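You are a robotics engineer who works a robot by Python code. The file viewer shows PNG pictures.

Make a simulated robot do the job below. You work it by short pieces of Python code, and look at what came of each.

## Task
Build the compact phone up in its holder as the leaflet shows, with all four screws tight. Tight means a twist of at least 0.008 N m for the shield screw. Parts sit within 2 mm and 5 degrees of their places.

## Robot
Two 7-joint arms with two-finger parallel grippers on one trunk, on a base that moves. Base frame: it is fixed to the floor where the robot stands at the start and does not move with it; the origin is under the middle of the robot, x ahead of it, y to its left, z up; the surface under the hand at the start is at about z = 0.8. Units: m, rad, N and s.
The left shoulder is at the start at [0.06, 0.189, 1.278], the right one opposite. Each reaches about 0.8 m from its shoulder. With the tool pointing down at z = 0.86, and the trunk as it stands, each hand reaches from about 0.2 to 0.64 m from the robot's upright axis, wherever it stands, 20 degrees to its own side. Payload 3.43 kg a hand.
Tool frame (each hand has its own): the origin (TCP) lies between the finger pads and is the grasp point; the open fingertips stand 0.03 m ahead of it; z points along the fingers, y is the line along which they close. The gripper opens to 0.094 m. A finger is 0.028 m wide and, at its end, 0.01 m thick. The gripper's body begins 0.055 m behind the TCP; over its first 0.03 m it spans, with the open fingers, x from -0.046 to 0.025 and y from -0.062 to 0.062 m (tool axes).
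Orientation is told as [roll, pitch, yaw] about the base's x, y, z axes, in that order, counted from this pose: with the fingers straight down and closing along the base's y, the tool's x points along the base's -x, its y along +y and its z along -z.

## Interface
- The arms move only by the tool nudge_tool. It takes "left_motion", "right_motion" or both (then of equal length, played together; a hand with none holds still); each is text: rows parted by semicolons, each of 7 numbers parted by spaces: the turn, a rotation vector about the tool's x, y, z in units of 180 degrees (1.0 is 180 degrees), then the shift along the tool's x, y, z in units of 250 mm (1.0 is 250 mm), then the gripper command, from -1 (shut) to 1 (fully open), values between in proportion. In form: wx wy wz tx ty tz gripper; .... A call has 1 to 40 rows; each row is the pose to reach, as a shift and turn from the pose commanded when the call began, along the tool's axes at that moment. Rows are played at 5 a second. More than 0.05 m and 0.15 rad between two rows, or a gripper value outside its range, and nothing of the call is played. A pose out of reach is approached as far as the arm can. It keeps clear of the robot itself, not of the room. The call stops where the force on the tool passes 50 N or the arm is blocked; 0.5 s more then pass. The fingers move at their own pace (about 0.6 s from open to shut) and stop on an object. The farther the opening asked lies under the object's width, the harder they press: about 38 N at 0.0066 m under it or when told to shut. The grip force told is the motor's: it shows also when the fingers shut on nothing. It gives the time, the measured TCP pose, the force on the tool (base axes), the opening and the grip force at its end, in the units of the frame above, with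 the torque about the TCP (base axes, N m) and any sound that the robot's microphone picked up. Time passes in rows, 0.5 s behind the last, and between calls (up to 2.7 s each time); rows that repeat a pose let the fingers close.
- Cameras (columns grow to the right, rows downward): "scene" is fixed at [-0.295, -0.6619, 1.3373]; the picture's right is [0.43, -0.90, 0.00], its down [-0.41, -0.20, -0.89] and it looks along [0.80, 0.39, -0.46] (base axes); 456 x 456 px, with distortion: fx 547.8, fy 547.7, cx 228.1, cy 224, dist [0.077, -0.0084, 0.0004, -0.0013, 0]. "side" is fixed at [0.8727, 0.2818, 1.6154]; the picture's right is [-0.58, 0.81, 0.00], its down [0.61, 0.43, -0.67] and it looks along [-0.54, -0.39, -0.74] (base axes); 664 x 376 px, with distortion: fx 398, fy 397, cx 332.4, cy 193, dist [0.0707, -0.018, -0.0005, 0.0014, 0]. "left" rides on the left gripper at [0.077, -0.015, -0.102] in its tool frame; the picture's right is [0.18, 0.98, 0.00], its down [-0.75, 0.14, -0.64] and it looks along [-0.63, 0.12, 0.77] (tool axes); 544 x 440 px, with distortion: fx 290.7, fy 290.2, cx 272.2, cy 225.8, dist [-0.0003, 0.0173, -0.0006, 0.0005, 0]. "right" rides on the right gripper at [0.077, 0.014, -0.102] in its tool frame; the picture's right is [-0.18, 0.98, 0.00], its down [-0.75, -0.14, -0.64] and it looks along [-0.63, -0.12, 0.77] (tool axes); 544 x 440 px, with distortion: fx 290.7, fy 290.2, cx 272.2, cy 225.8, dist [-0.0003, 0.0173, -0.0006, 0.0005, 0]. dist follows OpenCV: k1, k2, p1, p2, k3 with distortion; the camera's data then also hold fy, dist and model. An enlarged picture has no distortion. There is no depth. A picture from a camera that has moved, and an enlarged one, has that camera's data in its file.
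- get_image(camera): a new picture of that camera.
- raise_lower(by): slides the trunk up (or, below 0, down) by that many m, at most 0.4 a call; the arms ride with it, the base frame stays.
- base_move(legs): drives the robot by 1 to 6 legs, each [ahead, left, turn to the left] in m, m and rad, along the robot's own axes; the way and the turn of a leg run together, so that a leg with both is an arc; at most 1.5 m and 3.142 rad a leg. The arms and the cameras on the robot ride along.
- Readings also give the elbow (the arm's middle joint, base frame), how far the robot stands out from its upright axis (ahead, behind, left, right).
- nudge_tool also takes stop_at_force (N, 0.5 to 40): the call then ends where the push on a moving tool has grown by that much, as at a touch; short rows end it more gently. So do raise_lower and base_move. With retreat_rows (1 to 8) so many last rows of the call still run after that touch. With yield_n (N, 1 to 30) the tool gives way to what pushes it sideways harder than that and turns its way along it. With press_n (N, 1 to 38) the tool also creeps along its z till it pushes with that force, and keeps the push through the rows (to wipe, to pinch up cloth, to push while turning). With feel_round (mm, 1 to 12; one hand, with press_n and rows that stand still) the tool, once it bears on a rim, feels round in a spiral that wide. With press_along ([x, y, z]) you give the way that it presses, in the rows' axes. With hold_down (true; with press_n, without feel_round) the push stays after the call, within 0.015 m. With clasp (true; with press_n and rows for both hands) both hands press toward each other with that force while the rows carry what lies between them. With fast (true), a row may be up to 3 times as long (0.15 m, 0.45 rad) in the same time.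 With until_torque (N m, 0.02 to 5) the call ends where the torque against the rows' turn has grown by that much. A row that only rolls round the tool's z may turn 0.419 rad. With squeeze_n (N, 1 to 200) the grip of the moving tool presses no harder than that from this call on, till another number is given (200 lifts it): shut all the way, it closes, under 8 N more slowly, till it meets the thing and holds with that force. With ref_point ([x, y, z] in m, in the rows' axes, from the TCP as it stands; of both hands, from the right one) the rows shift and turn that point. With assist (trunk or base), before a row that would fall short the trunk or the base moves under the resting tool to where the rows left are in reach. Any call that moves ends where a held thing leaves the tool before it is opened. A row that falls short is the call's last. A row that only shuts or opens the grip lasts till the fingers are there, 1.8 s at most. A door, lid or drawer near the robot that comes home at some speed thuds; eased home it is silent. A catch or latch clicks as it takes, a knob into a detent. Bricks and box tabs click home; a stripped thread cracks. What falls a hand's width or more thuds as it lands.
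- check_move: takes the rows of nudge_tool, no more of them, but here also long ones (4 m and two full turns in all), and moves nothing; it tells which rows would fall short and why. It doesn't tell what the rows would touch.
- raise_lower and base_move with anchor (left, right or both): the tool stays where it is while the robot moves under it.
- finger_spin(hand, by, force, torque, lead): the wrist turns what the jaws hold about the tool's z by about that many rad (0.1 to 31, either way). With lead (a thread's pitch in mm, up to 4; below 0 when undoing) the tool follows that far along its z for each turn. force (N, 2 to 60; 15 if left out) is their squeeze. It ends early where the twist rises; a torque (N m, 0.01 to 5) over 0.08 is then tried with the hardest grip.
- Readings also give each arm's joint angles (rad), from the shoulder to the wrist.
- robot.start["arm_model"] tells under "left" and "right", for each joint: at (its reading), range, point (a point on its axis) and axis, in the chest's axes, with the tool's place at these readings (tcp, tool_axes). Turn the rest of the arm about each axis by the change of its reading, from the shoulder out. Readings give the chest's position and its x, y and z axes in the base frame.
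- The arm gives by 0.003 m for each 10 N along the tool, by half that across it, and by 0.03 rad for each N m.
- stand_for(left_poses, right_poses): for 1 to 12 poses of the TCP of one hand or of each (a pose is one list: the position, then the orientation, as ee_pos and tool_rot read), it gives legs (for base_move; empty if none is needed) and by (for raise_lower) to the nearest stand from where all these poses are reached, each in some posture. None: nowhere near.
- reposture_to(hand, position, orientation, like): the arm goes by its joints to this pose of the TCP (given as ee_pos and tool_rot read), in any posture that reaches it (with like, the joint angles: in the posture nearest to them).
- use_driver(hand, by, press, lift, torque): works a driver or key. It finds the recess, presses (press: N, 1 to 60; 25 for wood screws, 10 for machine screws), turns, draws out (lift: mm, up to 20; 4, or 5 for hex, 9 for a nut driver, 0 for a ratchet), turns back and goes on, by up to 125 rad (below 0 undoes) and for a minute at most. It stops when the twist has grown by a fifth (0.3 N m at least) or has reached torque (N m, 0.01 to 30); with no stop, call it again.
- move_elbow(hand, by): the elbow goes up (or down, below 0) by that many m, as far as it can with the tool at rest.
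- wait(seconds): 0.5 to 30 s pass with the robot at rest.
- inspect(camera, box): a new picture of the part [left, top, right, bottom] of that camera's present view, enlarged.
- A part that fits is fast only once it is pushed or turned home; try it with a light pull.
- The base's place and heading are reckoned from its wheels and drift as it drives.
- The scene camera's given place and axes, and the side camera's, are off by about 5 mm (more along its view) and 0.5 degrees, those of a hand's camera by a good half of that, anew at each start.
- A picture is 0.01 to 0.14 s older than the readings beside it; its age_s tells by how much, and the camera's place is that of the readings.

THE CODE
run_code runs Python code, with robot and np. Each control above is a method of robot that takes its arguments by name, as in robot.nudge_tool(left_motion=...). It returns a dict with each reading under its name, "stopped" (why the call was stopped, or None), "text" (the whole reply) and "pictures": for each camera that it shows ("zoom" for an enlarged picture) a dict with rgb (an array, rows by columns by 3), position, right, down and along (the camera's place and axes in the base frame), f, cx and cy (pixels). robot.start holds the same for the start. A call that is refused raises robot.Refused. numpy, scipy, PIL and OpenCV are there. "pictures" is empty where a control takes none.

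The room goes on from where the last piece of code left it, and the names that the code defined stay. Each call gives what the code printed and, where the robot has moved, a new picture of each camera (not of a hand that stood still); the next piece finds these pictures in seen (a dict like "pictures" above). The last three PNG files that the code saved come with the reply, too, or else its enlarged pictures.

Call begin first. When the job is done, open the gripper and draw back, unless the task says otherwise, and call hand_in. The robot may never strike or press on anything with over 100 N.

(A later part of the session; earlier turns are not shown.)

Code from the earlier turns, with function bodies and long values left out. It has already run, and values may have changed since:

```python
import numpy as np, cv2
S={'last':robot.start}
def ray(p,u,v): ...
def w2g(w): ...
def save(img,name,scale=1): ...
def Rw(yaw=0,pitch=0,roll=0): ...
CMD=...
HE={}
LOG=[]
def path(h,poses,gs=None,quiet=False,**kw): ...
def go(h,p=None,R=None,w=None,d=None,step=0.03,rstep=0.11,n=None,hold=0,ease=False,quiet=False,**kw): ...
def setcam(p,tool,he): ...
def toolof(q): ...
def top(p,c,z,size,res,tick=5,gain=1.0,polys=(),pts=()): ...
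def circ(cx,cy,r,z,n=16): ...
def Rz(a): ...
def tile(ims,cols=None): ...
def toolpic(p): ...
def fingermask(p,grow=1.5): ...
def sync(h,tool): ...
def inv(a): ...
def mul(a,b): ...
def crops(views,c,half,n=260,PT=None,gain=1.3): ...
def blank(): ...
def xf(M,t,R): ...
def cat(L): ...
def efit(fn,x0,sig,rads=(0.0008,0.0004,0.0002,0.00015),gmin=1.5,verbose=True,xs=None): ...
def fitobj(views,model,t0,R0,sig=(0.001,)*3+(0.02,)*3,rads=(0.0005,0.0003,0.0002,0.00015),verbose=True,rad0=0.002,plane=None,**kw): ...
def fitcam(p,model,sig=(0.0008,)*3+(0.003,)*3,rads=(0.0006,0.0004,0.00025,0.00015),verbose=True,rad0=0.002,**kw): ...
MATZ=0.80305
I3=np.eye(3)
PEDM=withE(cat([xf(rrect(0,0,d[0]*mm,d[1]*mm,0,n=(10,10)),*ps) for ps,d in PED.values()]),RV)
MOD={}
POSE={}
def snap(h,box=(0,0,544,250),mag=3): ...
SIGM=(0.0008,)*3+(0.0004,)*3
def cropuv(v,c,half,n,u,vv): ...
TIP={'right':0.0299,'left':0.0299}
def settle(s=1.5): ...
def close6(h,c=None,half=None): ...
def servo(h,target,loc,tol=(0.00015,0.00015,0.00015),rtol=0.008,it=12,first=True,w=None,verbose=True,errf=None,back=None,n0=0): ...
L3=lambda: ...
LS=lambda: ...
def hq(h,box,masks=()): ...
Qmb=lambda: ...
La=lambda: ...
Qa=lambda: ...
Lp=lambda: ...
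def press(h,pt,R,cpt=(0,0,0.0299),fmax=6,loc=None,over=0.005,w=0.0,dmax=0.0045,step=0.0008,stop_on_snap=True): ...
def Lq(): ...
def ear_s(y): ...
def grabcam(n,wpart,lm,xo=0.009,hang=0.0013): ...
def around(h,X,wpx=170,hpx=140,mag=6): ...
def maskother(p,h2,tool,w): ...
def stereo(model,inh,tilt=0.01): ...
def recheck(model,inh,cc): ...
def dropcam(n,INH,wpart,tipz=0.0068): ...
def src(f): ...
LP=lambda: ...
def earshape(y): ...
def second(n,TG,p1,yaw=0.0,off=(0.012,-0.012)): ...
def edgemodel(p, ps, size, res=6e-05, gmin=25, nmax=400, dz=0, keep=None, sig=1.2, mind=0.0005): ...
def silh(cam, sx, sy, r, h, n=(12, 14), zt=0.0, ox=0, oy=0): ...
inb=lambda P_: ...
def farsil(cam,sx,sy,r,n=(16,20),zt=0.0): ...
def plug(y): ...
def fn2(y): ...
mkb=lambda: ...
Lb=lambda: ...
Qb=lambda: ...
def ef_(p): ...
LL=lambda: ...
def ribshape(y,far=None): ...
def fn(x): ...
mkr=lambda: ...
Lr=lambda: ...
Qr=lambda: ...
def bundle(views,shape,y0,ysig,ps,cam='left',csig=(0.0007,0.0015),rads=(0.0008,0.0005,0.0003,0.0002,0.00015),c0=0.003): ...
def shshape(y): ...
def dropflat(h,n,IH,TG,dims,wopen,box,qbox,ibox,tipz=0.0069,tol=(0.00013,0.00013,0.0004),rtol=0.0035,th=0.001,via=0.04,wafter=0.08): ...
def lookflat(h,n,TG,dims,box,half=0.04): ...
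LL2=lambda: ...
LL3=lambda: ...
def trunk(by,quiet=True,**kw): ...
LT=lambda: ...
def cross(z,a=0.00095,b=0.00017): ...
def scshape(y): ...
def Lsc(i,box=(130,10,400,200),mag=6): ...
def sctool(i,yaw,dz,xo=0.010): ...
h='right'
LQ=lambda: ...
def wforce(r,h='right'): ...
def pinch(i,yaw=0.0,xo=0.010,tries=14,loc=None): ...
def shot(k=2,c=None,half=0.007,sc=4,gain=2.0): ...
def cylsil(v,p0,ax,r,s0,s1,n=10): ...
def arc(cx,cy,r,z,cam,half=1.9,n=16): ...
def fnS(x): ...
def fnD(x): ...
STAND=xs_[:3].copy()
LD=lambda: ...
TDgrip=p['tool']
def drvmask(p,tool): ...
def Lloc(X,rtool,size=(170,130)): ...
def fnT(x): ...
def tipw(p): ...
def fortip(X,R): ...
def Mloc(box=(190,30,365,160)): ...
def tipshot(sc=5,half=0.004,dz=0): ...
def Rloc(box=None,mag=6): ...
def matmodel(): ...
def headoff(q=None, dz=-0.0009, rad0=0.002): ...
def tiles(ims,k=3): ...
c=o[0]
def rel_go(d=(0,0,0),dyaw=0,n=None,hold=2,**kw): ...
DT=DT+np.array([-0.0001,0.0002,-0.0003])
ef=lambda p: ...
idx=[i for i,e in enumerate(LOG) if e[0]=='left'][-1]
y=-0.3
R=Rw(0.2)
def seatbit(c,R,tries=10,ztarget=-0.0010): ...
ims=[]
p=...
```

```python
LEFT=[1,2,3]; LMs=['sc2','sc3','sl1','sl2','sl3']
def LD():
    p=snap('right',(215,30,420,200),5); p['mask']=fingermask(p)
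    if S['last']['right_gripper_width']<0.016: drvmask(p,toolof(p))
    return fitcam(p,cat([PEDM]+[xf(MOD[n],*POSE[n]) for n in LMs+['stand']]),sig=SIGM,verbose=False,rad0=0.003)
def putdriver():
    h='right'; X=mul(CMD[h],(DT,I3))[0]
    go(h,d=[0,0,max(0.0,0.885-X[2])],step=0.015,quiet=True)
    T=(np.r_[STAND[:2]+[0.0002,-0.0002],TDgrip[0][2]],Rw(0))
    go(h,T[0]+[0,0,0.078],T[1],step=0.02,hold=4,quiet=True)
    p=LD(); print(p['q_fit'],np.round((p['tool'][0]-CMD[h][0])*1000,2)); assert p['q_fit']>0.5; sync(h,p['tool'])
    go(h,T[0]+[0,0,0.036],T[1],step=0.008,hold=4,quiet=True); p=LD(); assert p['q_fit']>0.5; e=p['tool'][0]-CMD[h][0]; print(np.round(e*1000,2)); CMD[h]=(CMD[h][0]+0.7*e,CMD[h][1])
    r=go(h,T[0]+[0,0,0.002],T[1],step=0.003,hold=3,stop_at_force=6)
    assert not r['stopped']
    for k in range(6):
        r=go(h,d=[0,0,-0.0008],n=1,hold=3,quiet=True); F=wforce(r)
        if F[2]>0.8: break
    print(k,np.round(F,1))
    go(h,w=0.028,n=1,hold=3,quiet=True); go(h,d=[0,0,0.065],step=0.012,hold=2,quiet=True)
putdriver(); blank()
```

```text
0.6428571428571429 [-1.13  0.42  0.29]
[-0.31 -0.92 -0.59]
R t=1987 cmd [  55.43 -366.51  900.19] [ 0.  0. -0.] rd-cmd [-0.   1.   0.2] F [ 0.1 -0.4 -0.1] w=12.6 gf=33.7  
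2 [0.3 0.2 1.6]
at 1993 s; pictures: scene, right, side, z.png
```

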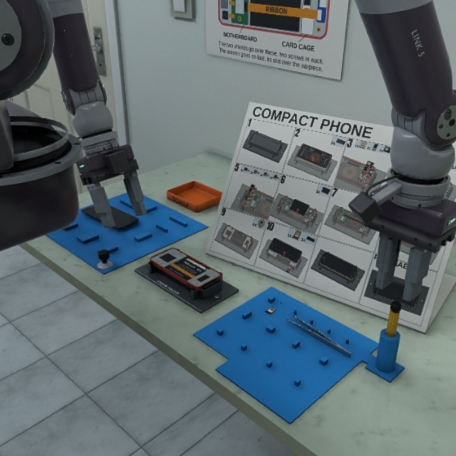

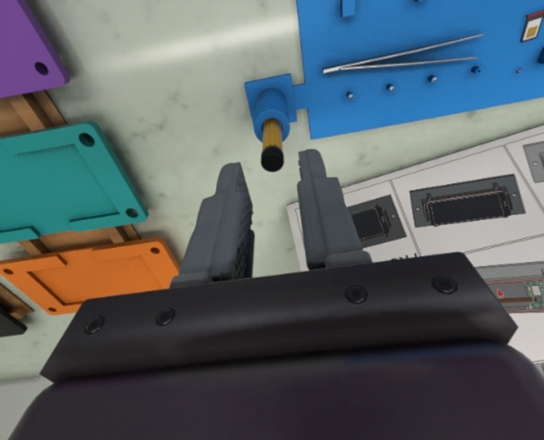

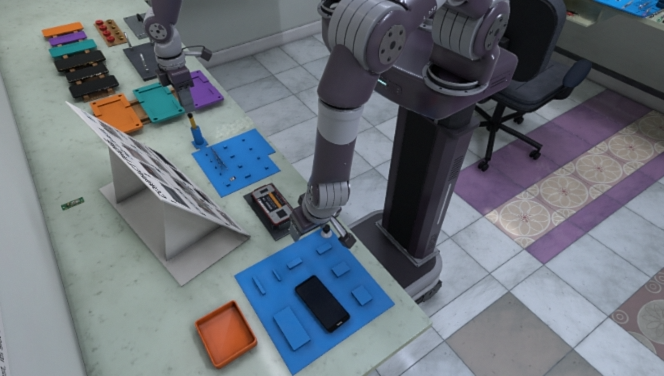

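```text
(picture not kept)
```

```python
go(h,[0.06,-0.24,0.96],Rw(0),quiet=True); go(h,[0.0705,-0.2343,0.87],quiet=True,step=0.02)
def wramp(h,ws,**kw):
    return path(h,[CMD[h]]*len(ws),[w2g(w) for w in ws],quiet=True,**kw)
for k in range(3):
    r=wramp(h,[0.0062]*3); a=r[h+'_gripper_width']; t0=r['time']; r=wramp(h,[0.0028]*4); print('step',a,r[h+'_gripper_width'],round(r['time']-t0,1))
for k in range(3):
    r=wramp(h,[0.0075]*3); a=r[h+'_gripper_width']; t0=r['time']; r=wramp(h,list(np.linspace(0.0068,0.0028,9))+[0.0028]*2); print('ramp',a,r[h+'_gripper_width'],round(r['time']-t0,1))
for w in (0.0043,0.0036,0.0030,0.0025):
    t0=S['last']['time']; r=wramp(h,[w]); print('small',w,r[h+'_gripper_width'],round(r['time']-t0,1))
for k in range(2):
    r=wramp(h,[0.0062]*3,squeeze_n=2); t0=r['time']; r=wramp(h,[0.0],squeeze_n=2); print('squeeze2',r[h+'_gripper_width'],r[h+'_gripper_force'],round(r['time']-t0,1))
    r=wramp(h,[0.0]*10); print('   ',r[h+'_gripper_width'],r[h+'_gripper_force'])
r=wramp(h,[0.0062]*3,squeeze_n=200); blank()
```

```text
step 0.0073 0.0036 1.4
step 0.0068 0.0034 1.4
step 0.0071 0.0026 1.6
ramp 0.007 0.0025 2.4
ramp 0.0071 0.004 2.4
ramp 0.0079 0.0039 2.6
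small 0.0043 0.0039 0.4
small 0.0036 0.0039 0.4
small 0.003 0.0039 0.4
small 0.0025 0.0039 0.4
squeeze2 0.0001 6.7 0.6
    0.0001 6.6
squeeze2 0.0001 7.3 0.6
    0.0001 7.0
at 2023 s; pictures: scene, right, side, z.png
```

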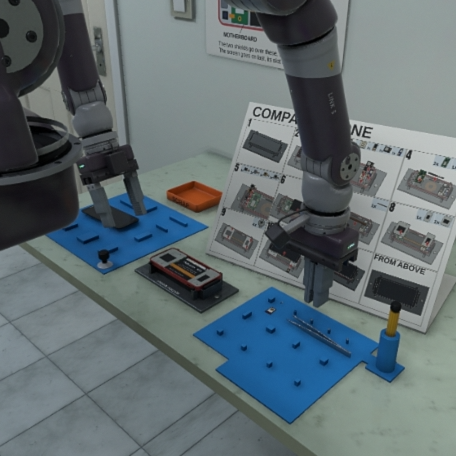

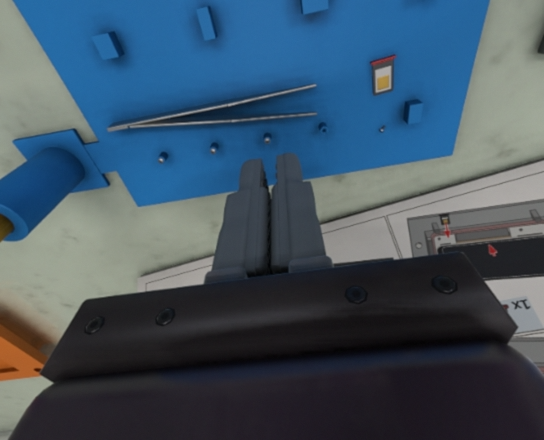

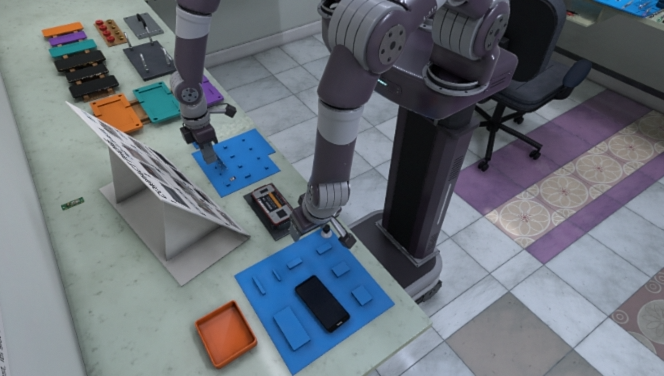

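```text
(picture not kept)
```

```python
def narrow(h='right',lo=0.0039,hi=0.0045,cmd=0.00505,tries=25):
    log=[]
    for k in range(tries):
        wramp(h,[0.010]*2); r=wramp(h,[cmd]*3); w=r[h+'_gripper_width']; log.append(w*1000)
        if lo<=w<=hi: break
    print('   narrow',np.round(log,1)); return lo<=w<=hi
for k in range(2):
    narrow(); t0=S['last']['time']; r=wramp(h,[0.002]); print(r[h+'_gripper_width'],round(r['time']-t0,1)); r=settle(0.5); print(S['last'][h+'_gripper_width'])
wramp(h,[0.007]*3); t0=S['last']['time']; r=wramp(h,[0.002]); print('from 7',r[h+'_gripper_width'],round(r['time']-t0,1))
blank()
```

```text
narrow [5.9 5.8 6.4 4.2]
0.0081 0.6
0.0021
   narrow [5.4 5.5 5.3 4.5]
0.0075 0.6
0.0106
from 7 0.0027 1.5
at 2042 s; pictures: scene, right, side, z.png
```

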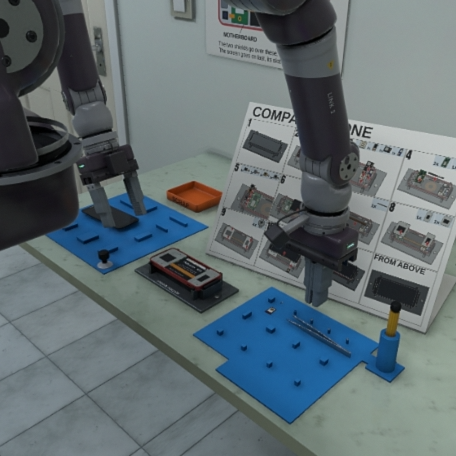

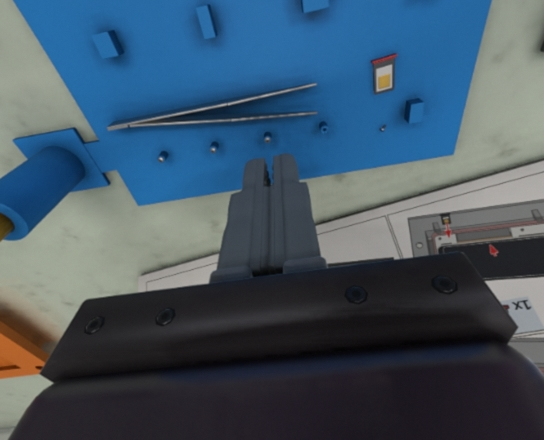

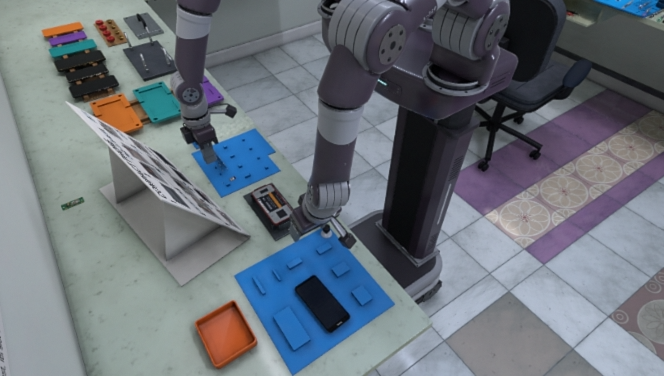

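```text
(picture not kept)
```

```python
LEFT=[2,3]; SLV=[0,1,2,3]
def Lsc(i,box=(200,30,380,185)):
    p=snap('right',box,6); p['mask']=fingermask(p,1.0)
    m=cat([PEDM]+[xf(MOD['sc'],*POSE['sc%d'%k]) for k in LEFT if k!=i]+[xf(MOD['sl0'],*POSE['sl%d'%k]) for k in SLV])
    return fitcam(p,m,sig=SIGM,verbose=False,rad0=0.002)
def headat(p,i):
    q=dict(p); q['mask']=fingermask(p,-0.3)
    o=fitobj(q,circ(0,0,0.0016,-0.0002,24),*POSE['sc%d'%i],sig=(0.001,0.001,0.00001,0.0001,0.0001,0.0001),rad0=0.001,verbose=False,rads=(0.0003,0.0002,0.00015))
    return o[0]
def pinch(i,yaw=0.0,xo=0.010,tries=30,zwin=(29.22,29.42),loc=None):
    loc=loc or (lambda:Lsc(i)); c=POSE['sc%d'%i]
    T=sctool(i,yaw,0.00072,xo); T=(T[0]-T[1]@[0,0.00015,0],T[1])
    go(h,T[0]+[0,0,0.012],T[1],hold=1,quiet=True,step=0.01)
    assert narrow(lo=0.0052,hi=0.0058,cmd=0.0053)
    go(h,T[0]+[0,0,0.005],T[1],hold=4,quiet=True,step=0.004); p=loc(); assert p['q_fit']>0.55; sync(h,p['tool'])
    for k in range(tries):
        r=path(h,[(T[0]+[0,0,0.0015],T[1])]*2+[(T[0]+[0,0,0.0006],T[1])]+[T]*6,quiet=True)
        p=loc(); s=mul(inv(p['tool']),c)[0]*1000; F=wforce(r); print('   at',np.round(s,2),np.round(F,1),r[h+'_gripper_width'])
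        if zwin[0]-(0.1 if F[2]>0.5 else 0)<s[2]<zwin[1] and abs(s[1]-0.15)<0.45 and F[2]<2 and r[h+'_gripper_width']>0.0051:
            hd=mul(inv(p['tool']),(headat(p,i),I3))[0]*1000; print('   head',np.round(hd,2))
            if abs(hd[1]-0.15)<0.55: break
        e=p['tool'][0]-T[0]; e[2]+=0 if F[2]<0.7 else -F[2]*0.0003
        CMD[h]=(CMD[h][0]+e/min(k+2.5,6),CMD[h][1])
    else: return None
    a=shot(1); r=go(h,w=0.002,n=1,hold=4); p=loc(); s=mul(inv(p['tool']),c); print('   closed at',np.round(s[0]*1000,2),np.round(wforce(r),1))
    save(tile([a,shot(1)]),'a.png')
    return p,s,r
res=pinch(1)
if not res: blank()
```

```text
narrow [4.9 5.4]
   at [ 9.91 -0.33 29.68] [-0.3  0.1  0.1] 0.0054
   at [10.15  0.47 29.74] [ 0.1 -0.2 -0.1] 0.0054
   at [10.09  0.34 29.28] [0.3 0.1 0.3] 0.0054
   head [10.43  0.31 29.28]
R t=2055 cmd [  70.49 -234.49  841.37] [0. 0. 0.] rd-cmd [ 0.9 -1.5 -1. ] F [-0.2 -0.2  0.1] w=2.8 gf=5.0  
   closed at [10.54  0.08 29.49] [-0.2 -0.2  0.1]
at 2055 s; pictures: scene, right, side, a.png
```

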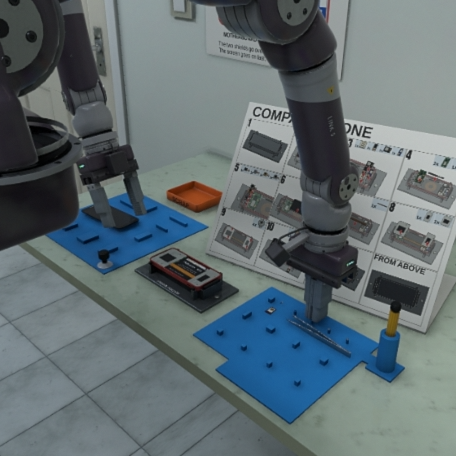

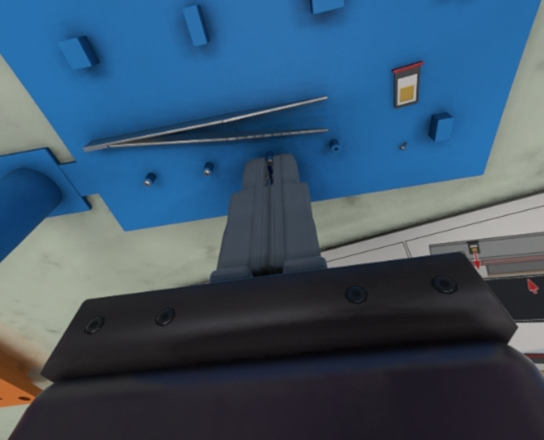

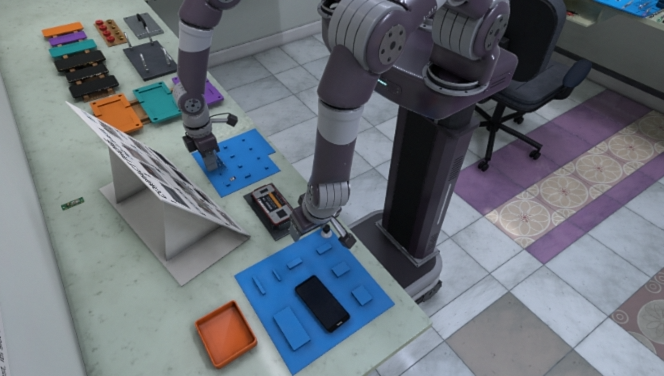

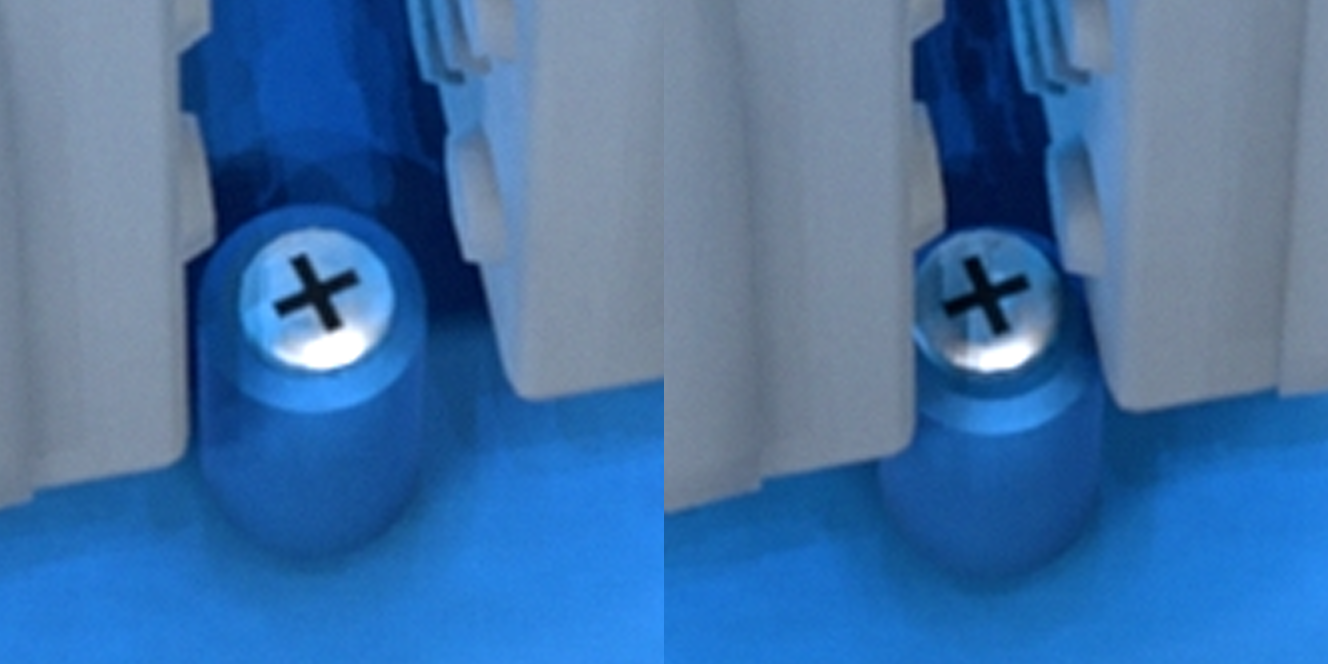

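```python
ims=[]
for dz in (0.002,0.003,0.003):
    r=go(h,d=[0,0,dz],n=4,hold=2); ims.append(shot(1,half=0.006))
r=settle(5.0); print(S['last'][h+'_gripper_width'],S['last'][h+'_gripper_force']); ims.append(shot(1,half=0.006))
save(tiles(ims,2),'a.png')
```

```text
R t=2056 cmd [  70.49 -234.49  843.37] [0. 0. 0.] rd-cmd [-0.8  0.  -1.6] F [-0.4  0.2  0.3] w=1.4 gf=0.1 STOP: stopped in row 5 (right hand): the held thing left the tool; the commanded pose is now the 
   CMD reset to reading [  69.7 -234.5  841.8]
R t=2058 cmd [  69.73 -234.45  844.8 ] [ 0.002  0.002 -0.003] rd-cmd [-0.9 -0.8  1.1] F [ 0.3 -0.  -0. ] w=1.4 gf=0.0  
R t=2059 cmd [  69.73 -234.45  847.8 ] [ 0.002  0.002 -0.003] rd-cmd [-0.6 -0.   1.3] F [0.3 0.  0.1] w=1.4 gf=0.0  
0.0014 0.1
at 2064 s; pictures: scene, right, side, a.png
```

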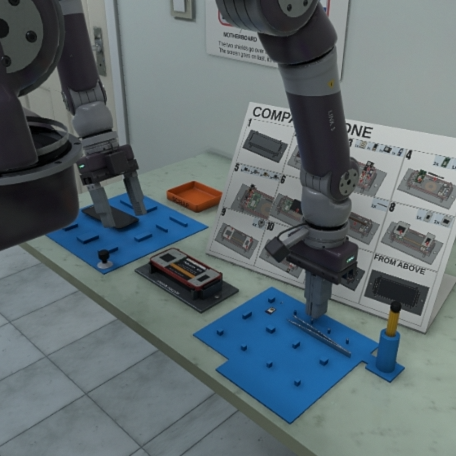

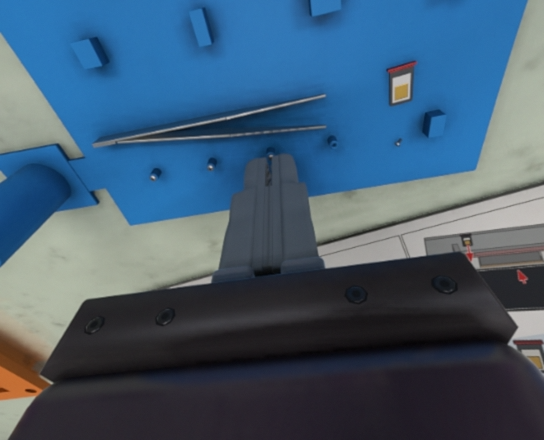

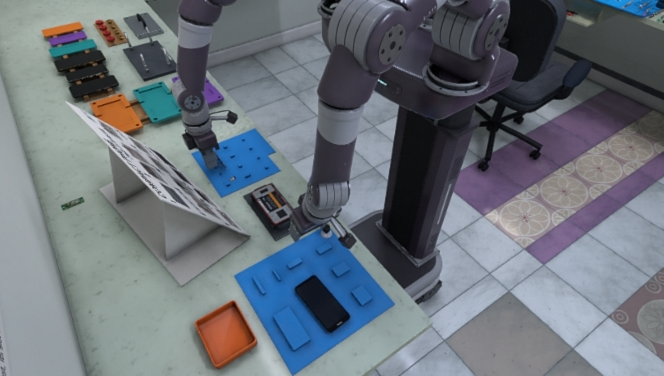

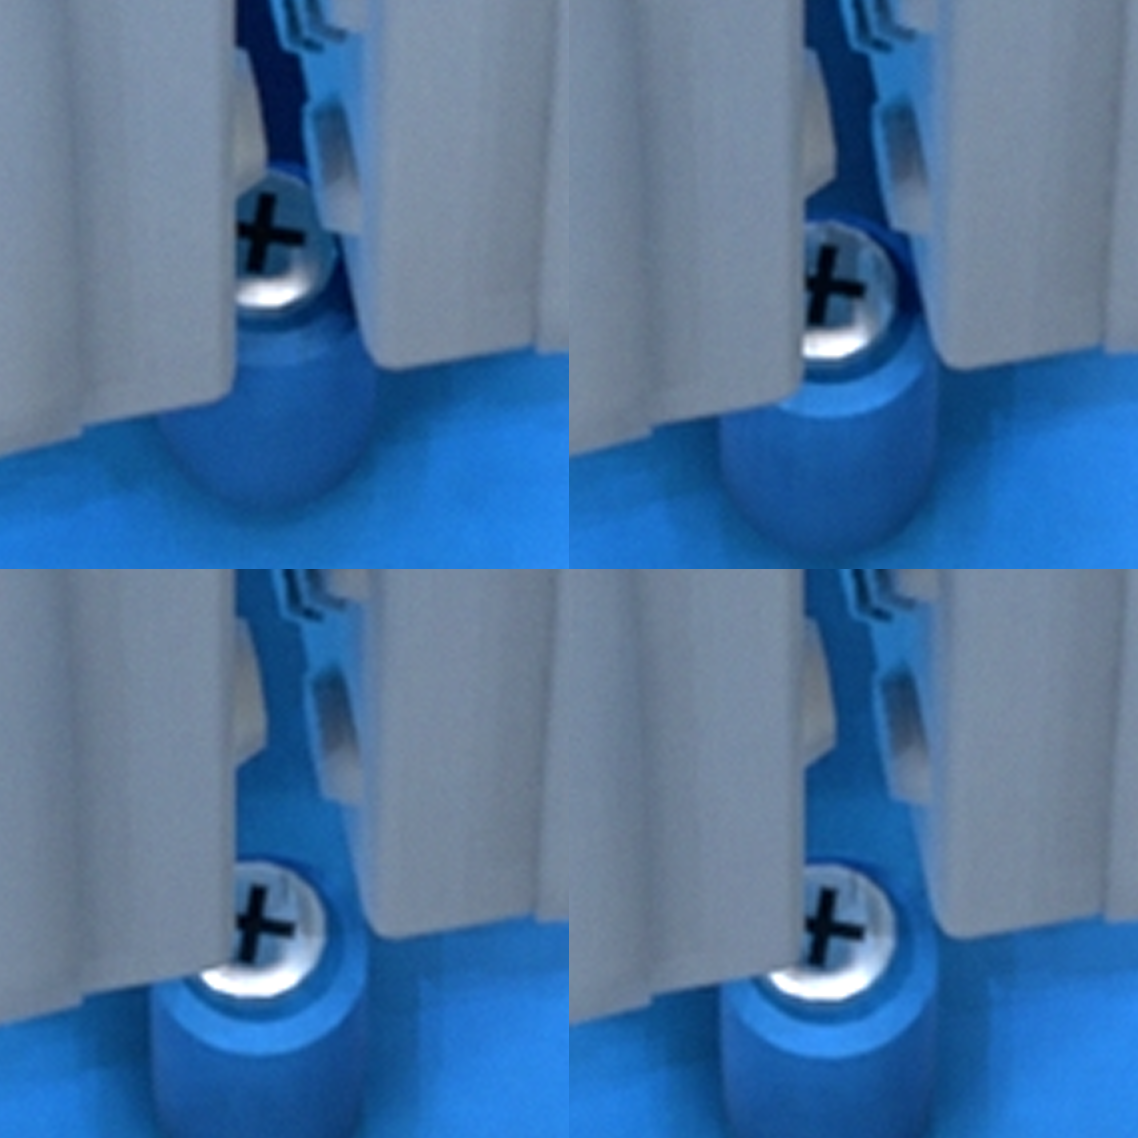

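```python
LEFT=[1,2,3]
def MV(box=(170,20,390,200),extra=()):
    p=snap('right',box,6); p['mask']=fingermask(p,1.0)
    m=cat([PEDM]+[xf(MOD['sl0'],*POSE['sl%d'%k]) for k in SLV]+list(extra))
    return fitcam(p,m,sig=SIGM,verbose=False,rad0=0.003)
go(h,d=[0,0,0.012],quiet=True)
LYV=[]; cs=np.array([0.0685,-0.1667,0.8043])
for yaw,xo in ((0.6,0.02),(-0.72,0.045)):
    R=Rw(yaw); go(h,cs-R@[xo,0,0]+[0,0,0.046],R,w=0.05,hold=4,quiet=True)
    p=MV(); print(p['q_fit'],efit.n); sync(h,p['tool']); LYV.append(p)
save(tile(crops(LYV,cs,0.005,600,gain=1.8)),'a.png')
```

```text
0.7096774193548387 62
0.7051282051282052 78
at 2070 s; pictures: scene, right, side, a.png
```

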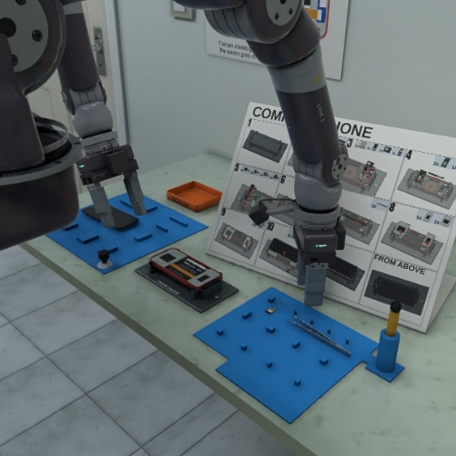

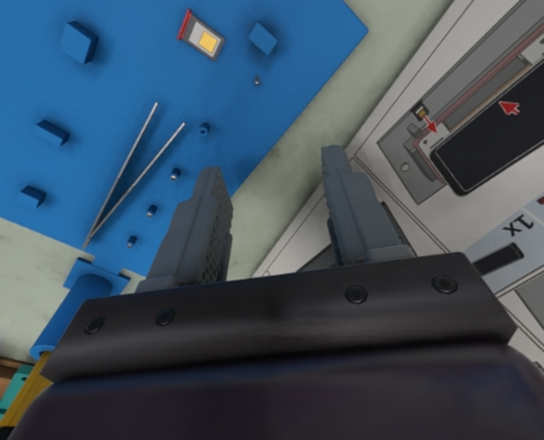

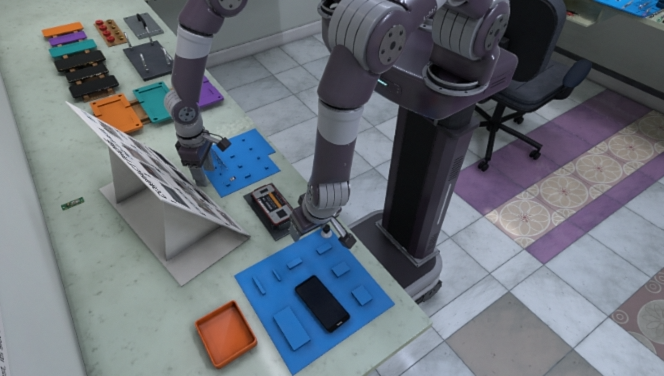

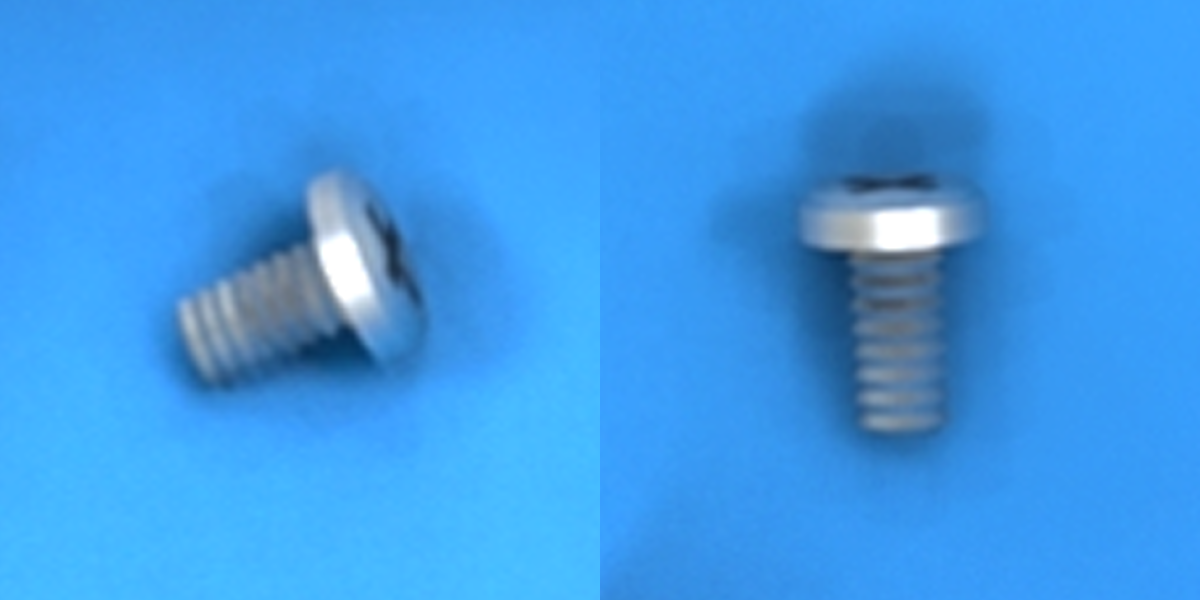

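```python
def onz(v,c,half,n,u,vv,z):
    _,a,b=cropuv(v,c,half,n,u,vv); o,d=ray(v,a,b); return o+d*(z-o[2])/d[2]
Hc=onz(LYV[1],cs,0.005,600,893-600,229,MATZ+0.00155); Tp=onz(LYV[1],cs,0.005,600,902-600,430,MATZ+0.0008)
Hc1=onz(LYV[0],cs,0.005,600,352,272,MATZ+0.00155); Tp1=onz(LYV[0],cs,0.005,600,203,346,MATZ+0.0008)
print(Hc*1000,Hc1*1000,Tp*1000,Tp1*1000)
d=(Tp-Hc)[:2]; yw=np.arctan2(-d[1],-d[0]); d1=(Tp1-Hc1)[:2]; print(yw,np.arctan2(-d1[1],-d1[0]),np.linalg.norm(Tp-Hc))
def screwsil(cam,n=5):
    # screw frame: origin at the middle of the head's rim, +z toward the tip
    v={'position':cam}; ax=np.array([0,0,1.])
    return cat([cylsil(v,np.zeros(3),ax,0.00158,-0.00025,0.00025,3),cylsil(v,np.zeros(3),ax,0.00074,0.0008,0.0031,n)])
```

```text
[  69.1803 -167.443   804.6   ] [  69.163  -167.3771  804.6   ] [  67.3346 -165.216   803.85  ] [  67.2958 -165.4743  803.85  ]
-0.8787514625487909 -0.7948502027797802 0.002988105360868851
at 2070 s; pictures: none, as the robot has not moved
```

```python
R=Rw(-0.87); Hc[2]=MATZ+0.00155
t=Hc-R@[0.010,0.00015,0]; t[2]=MATZ+TIP[h]; TL=(t,R)
go(h,t+[0,0,0.02],R,quiet=True,step=0.015)
assert narrow(lo=0.0058,hi=0.0072,cmd=0.0064)
go(h,t+[0,0,0.007],R,quiet=True,step=0.005,hold=4)
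LY=lambda:MV(box=(150,20,326,165))
p=LY(); print(p['q_fit'],efit.n,np.round((p['tool'][0]-CMD[h][0])*1000,2)); assert p['q_fit']>0.55; sync(h,p['tool'])
p=servo(h,(t+[0,0,0.0042],R),LY,tol=(0.0005,0.0005,0.001),it=4); sync(h,p['tool'])
r=go(h,t+[0,0,-0.0003],R,step=0.0012,hold=4,quiet=True); print(np.round(wforce(r),1))
if wforce(r)[2]<0.6: r=go(h,d=[0,0,-0.0006],n=1,hold=4,quiet=True); print(np.round(wforce(r),1))
p=LY(); print(np.round(mul(inv(p['tool']),(Hc,I3))[0]*1000,2),'tips over mat %.2f'%((p['tool'][0][2]-t[2])*1000))
save(shot(2,c=np.array([0.011,0,0.029]),half=0.006,sc=5),'a.png')
```

```text
narrow [5.6 5.5 6.6]
0.8 50 [-0.45  0.86 -0.9 ]
   servo True n=2 [[0.48, -0.45, -0.01], ['again', 0.46, -0.44, 0.02]] turn [ 1.8 -3.6  1.3] fit 0.78 24s
[-0.2  0.6  0.4]
[-0.7  1.6  2.9]
[10.21  0.19 26.71] tips over mat -1.65
at 2083 s; pictures: scene, right, side, a.png
```

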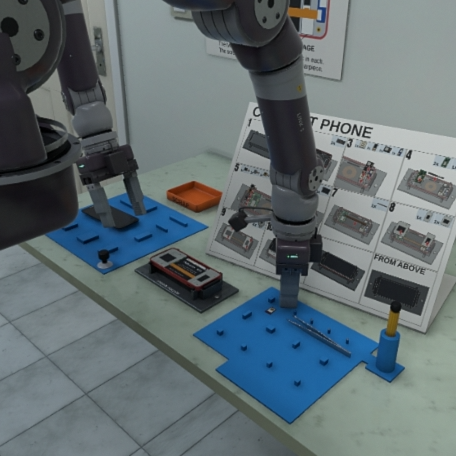

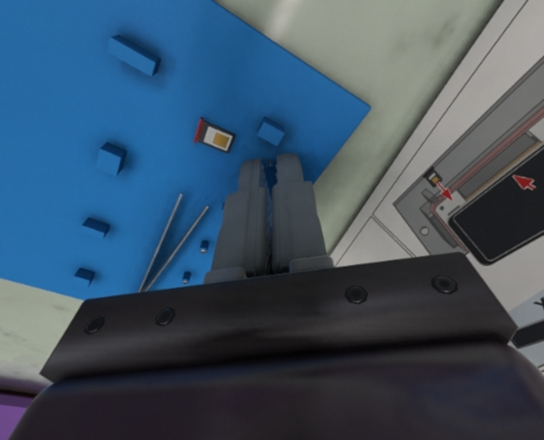

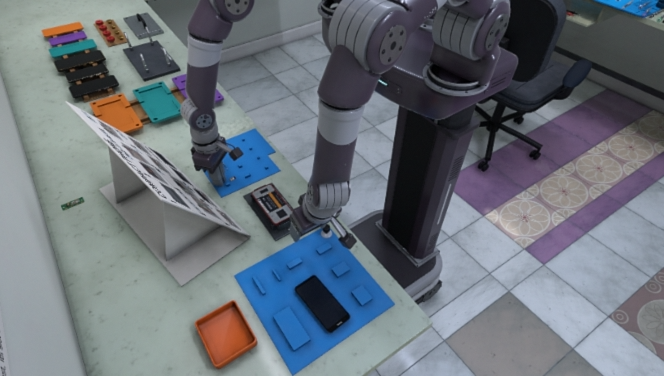

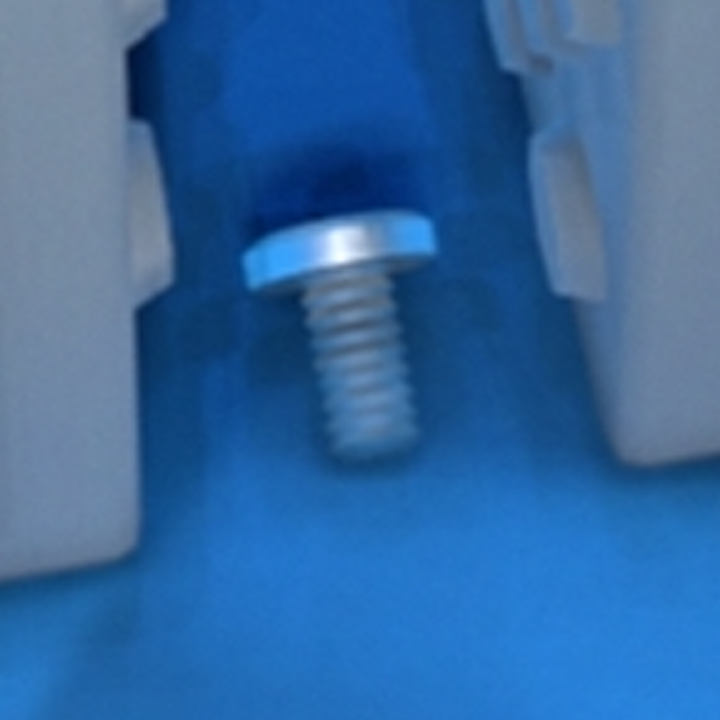

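```python
sh=lambda:shot(1,c=np.array([0.011,0,0.029]),half=0.006,sc=4)
r=go(h,w=0.0021,n=1,hold=4); ims=[sh()]
r=go(h,d=[0,0,0.003],n=3,hold=2); ims.append(sh())
settle(6); print(S['last'][h+'_gripper_width'],S['last'][h+'_gripper_force']); ims.append(sh())
save(tiles(ims),'a.png')
```

```text
R t=2084 cmd [  75.5  -175.19  832.05] [ 0.    0.   -0.87] rd-cmd [-0.8 -1.5  1.9] F [-0.9  0.1  3. ] w=2.5 gf=4.1  
R t=2085 cmd [  75.5  -175.19  835.05] [ 0.    0.   -0.87] rd-cmd [ 0.5 -1.  -0.6] F [ 0.1  0.3 -0.2] w=2.5 gf=4.2  
0.0025 3.5
at 2091 s; pictures: scene, right, side, a.png
```

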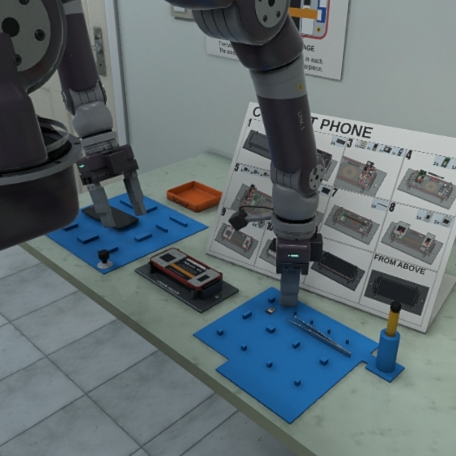

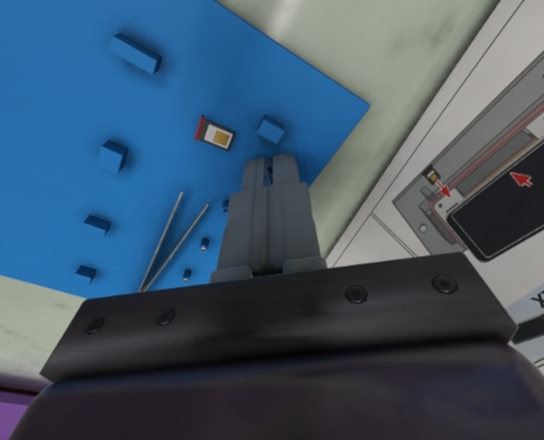

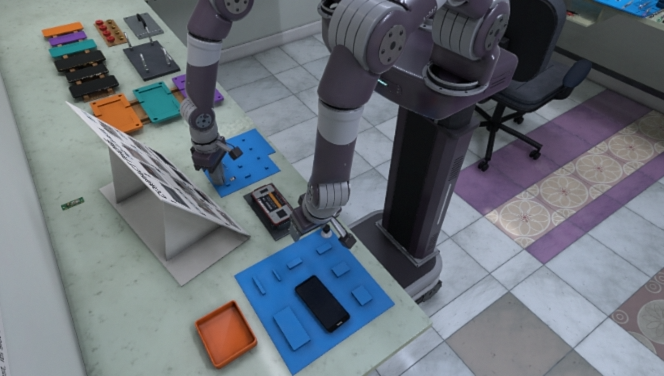

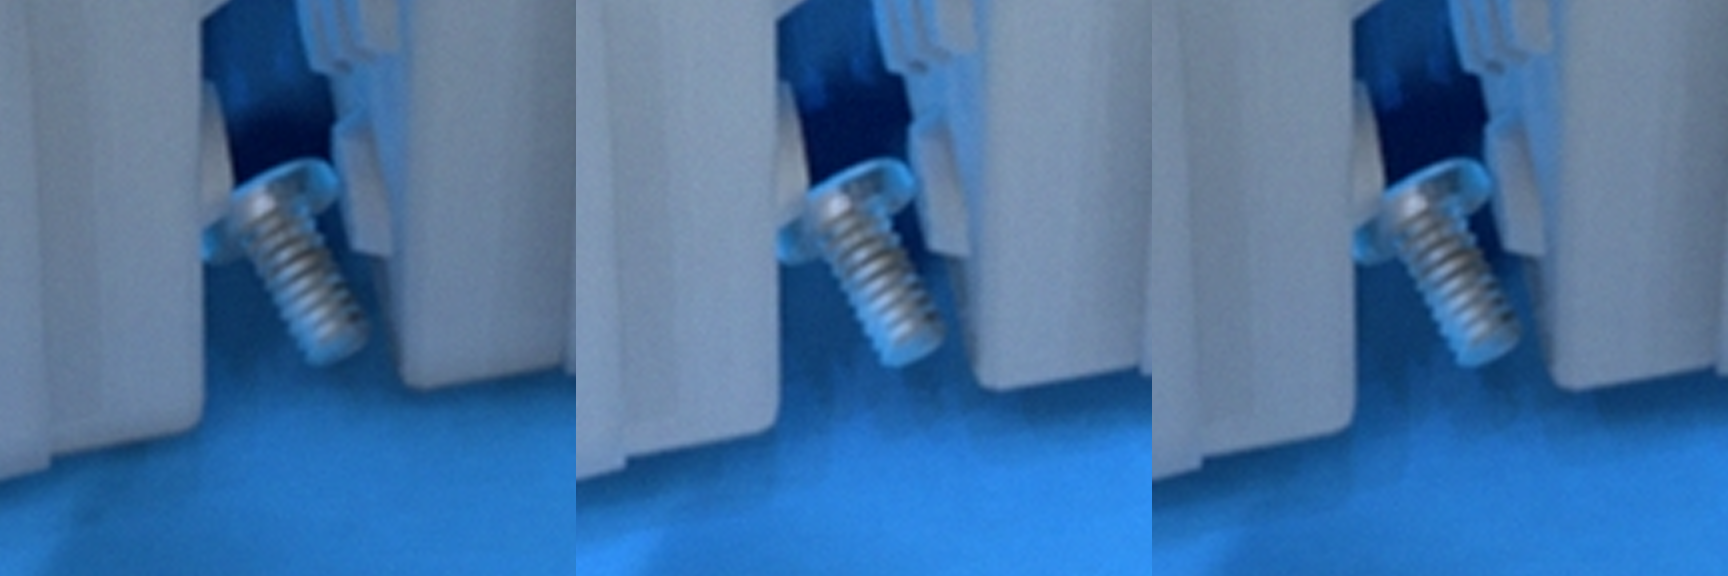

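```python
r=go(h,d=[0,0,-0.001],n=1,hold=2)
ims=[]
r=wramp(h,[0.0021]*5,squeeze_n=1); print(r[h+'_gripper_width'],r[h+'_gripper_force']); ims.append(sh())
settle(3); print(S['last'][h+'_gripper_width'],S['last'][h+'_gripper_force']); ims.append(sh())
save(tiles(ims,2),'a.png')
```

```text
R t=2092 cmd [  75.5  -175.19  834.05] [ 0.    0.   -0.87] rd-cmd [ 0.4 -1.   0.3] F [ 0.  -0.1 -0.2] w=2.5 gf=4.2  
0.0025 4.1
0.0025 4.1
at 2096 s; pictures: scene, side, a.png
```

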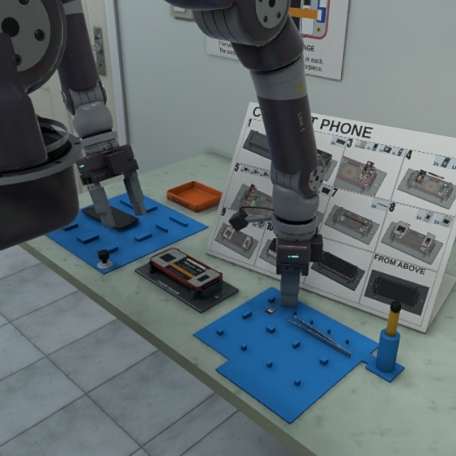

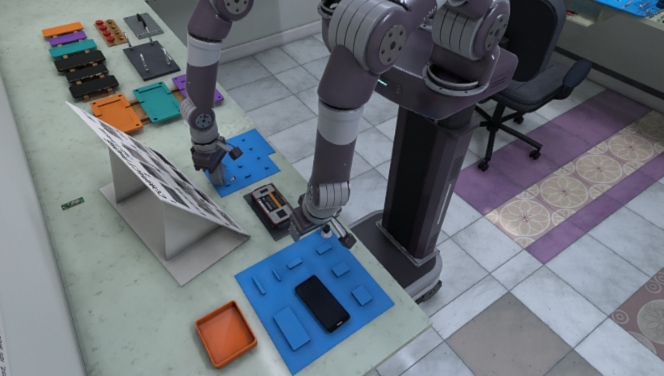

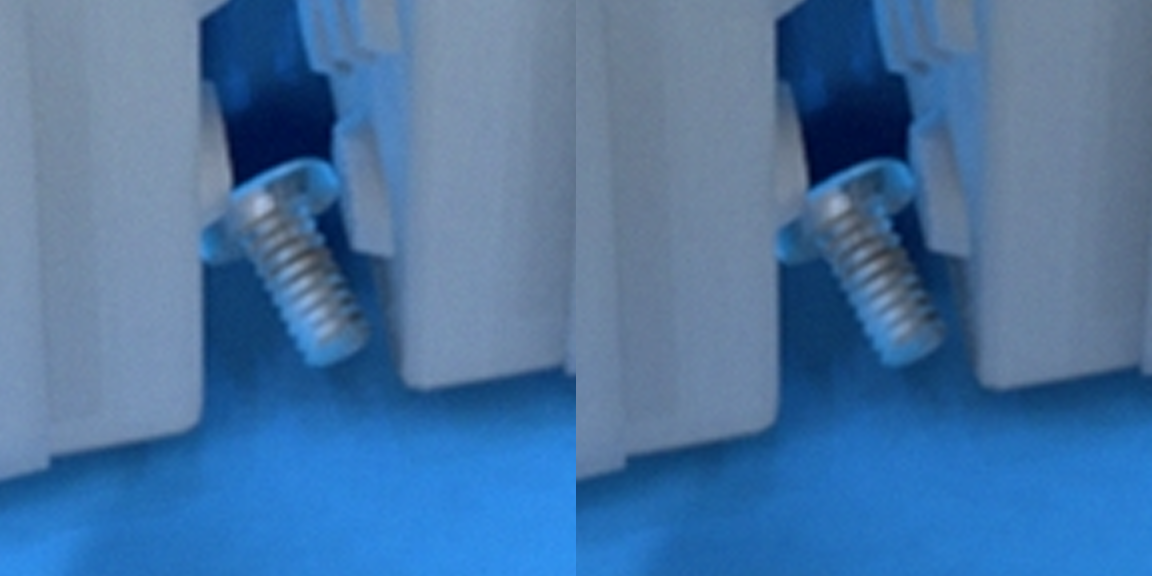

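```python
def bear(maxn=5,thr=0.7,step=0.0006):
    for k in range(maxn):
        r=go(h,d=[0,0,-step],n=1,hold=3,quiet=True); F=wforce(r)
        if F[2]>thr: break
    return F
print(np.round(bear(),1))
r=wramp(h,[0.007]*4,squeeze_n=200); print(r[h+'_gripper_width'])
cS=np.array([0.011,0,0.029]); q=toolpic(close6(h,cS)); QS=q
save(top(setcam(q,(np.zeros(3),Rw(0)),HE[h]),[-0.011,0],-0.0287,0.012,0.00002,tick=1,gain=2.0),'a.png')
```

```text
[-0.2  0.3  0.8]
0.0074
at 2100 s; pictures: scene, right, side, a.png
```

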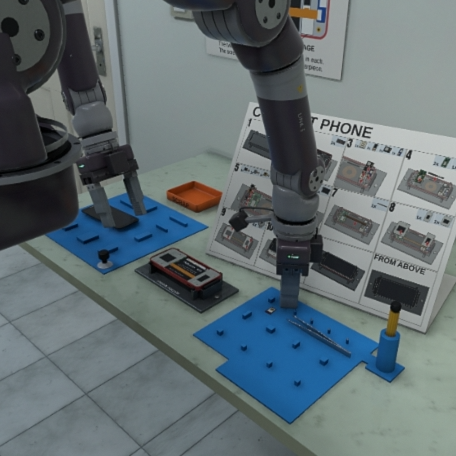

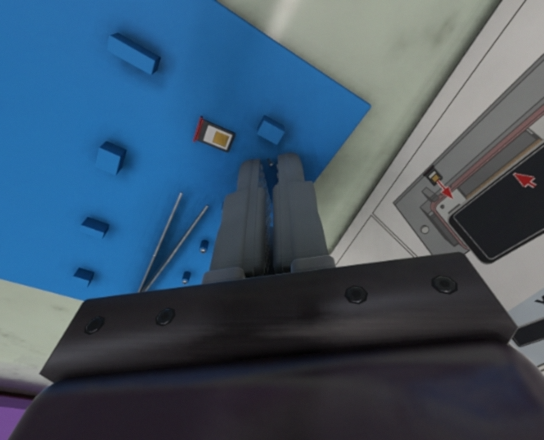

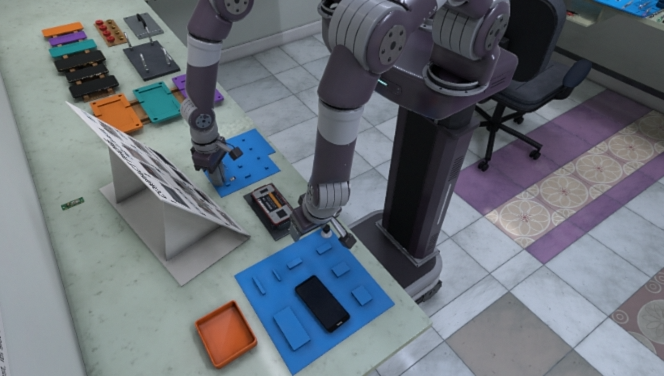

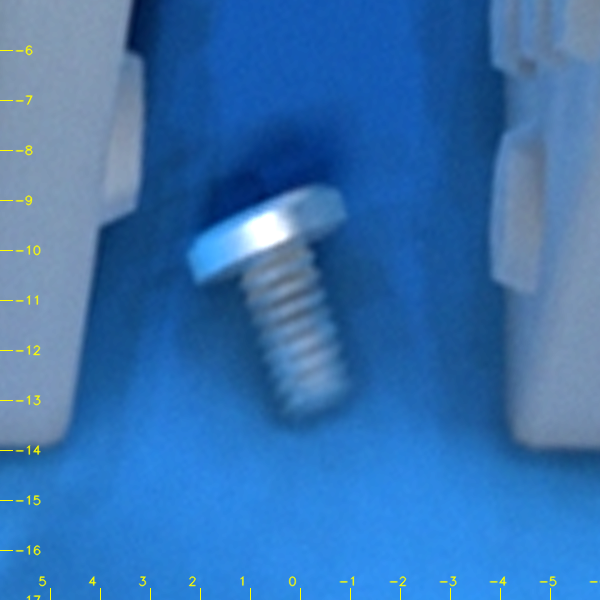

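```python
def topshot(half=0.006,c=(0.011,0),z=0.0287,res=0.000025):
    q=close6(h,np.array([c[0],c[1],z])); return top(setcam(q,(np.zeros(3),Rw(0)),HE[h]),[-c[0],c[1]],-z,2*half,res,tick=2,gain=2.0)
def realign(head,dyaw,want=(0.010,0.00015)):
    t,R=CMD[h]; X=t+R@[head[0],head[1],0]; R2=Rz(dyaw)@R; t2=X-R2@[want[0],want[1],0]
    go(h,d=[0,0,0.0015],n=1,quiet=True); go(h,t2+[0,0,0.0015],R2,hold=1,quiet=True); go(h,t2+[0,0,0.0005],R2,n=1,hold=2,quiet=True); return bear(thr=0.5)
print(np.round(realign((0.00975,0.00065),0.33),1)); ims=[topshot()]
for k in range(6):
    r=wramp(h,[0.0028]*5); w,g=r[h+'_gripper_width'],r[h+'_gripper_force']; print(w,g); ims.append(topshot())
    if g>0.25: break
    wramp(h,[0.007]*3)
save(tiles(ims,4),'a.png')
```

```text
[ 0.6 -0.5  2.1]
0.003 1.5
at 2106 s; pictures: scene, right, side, a.png
```

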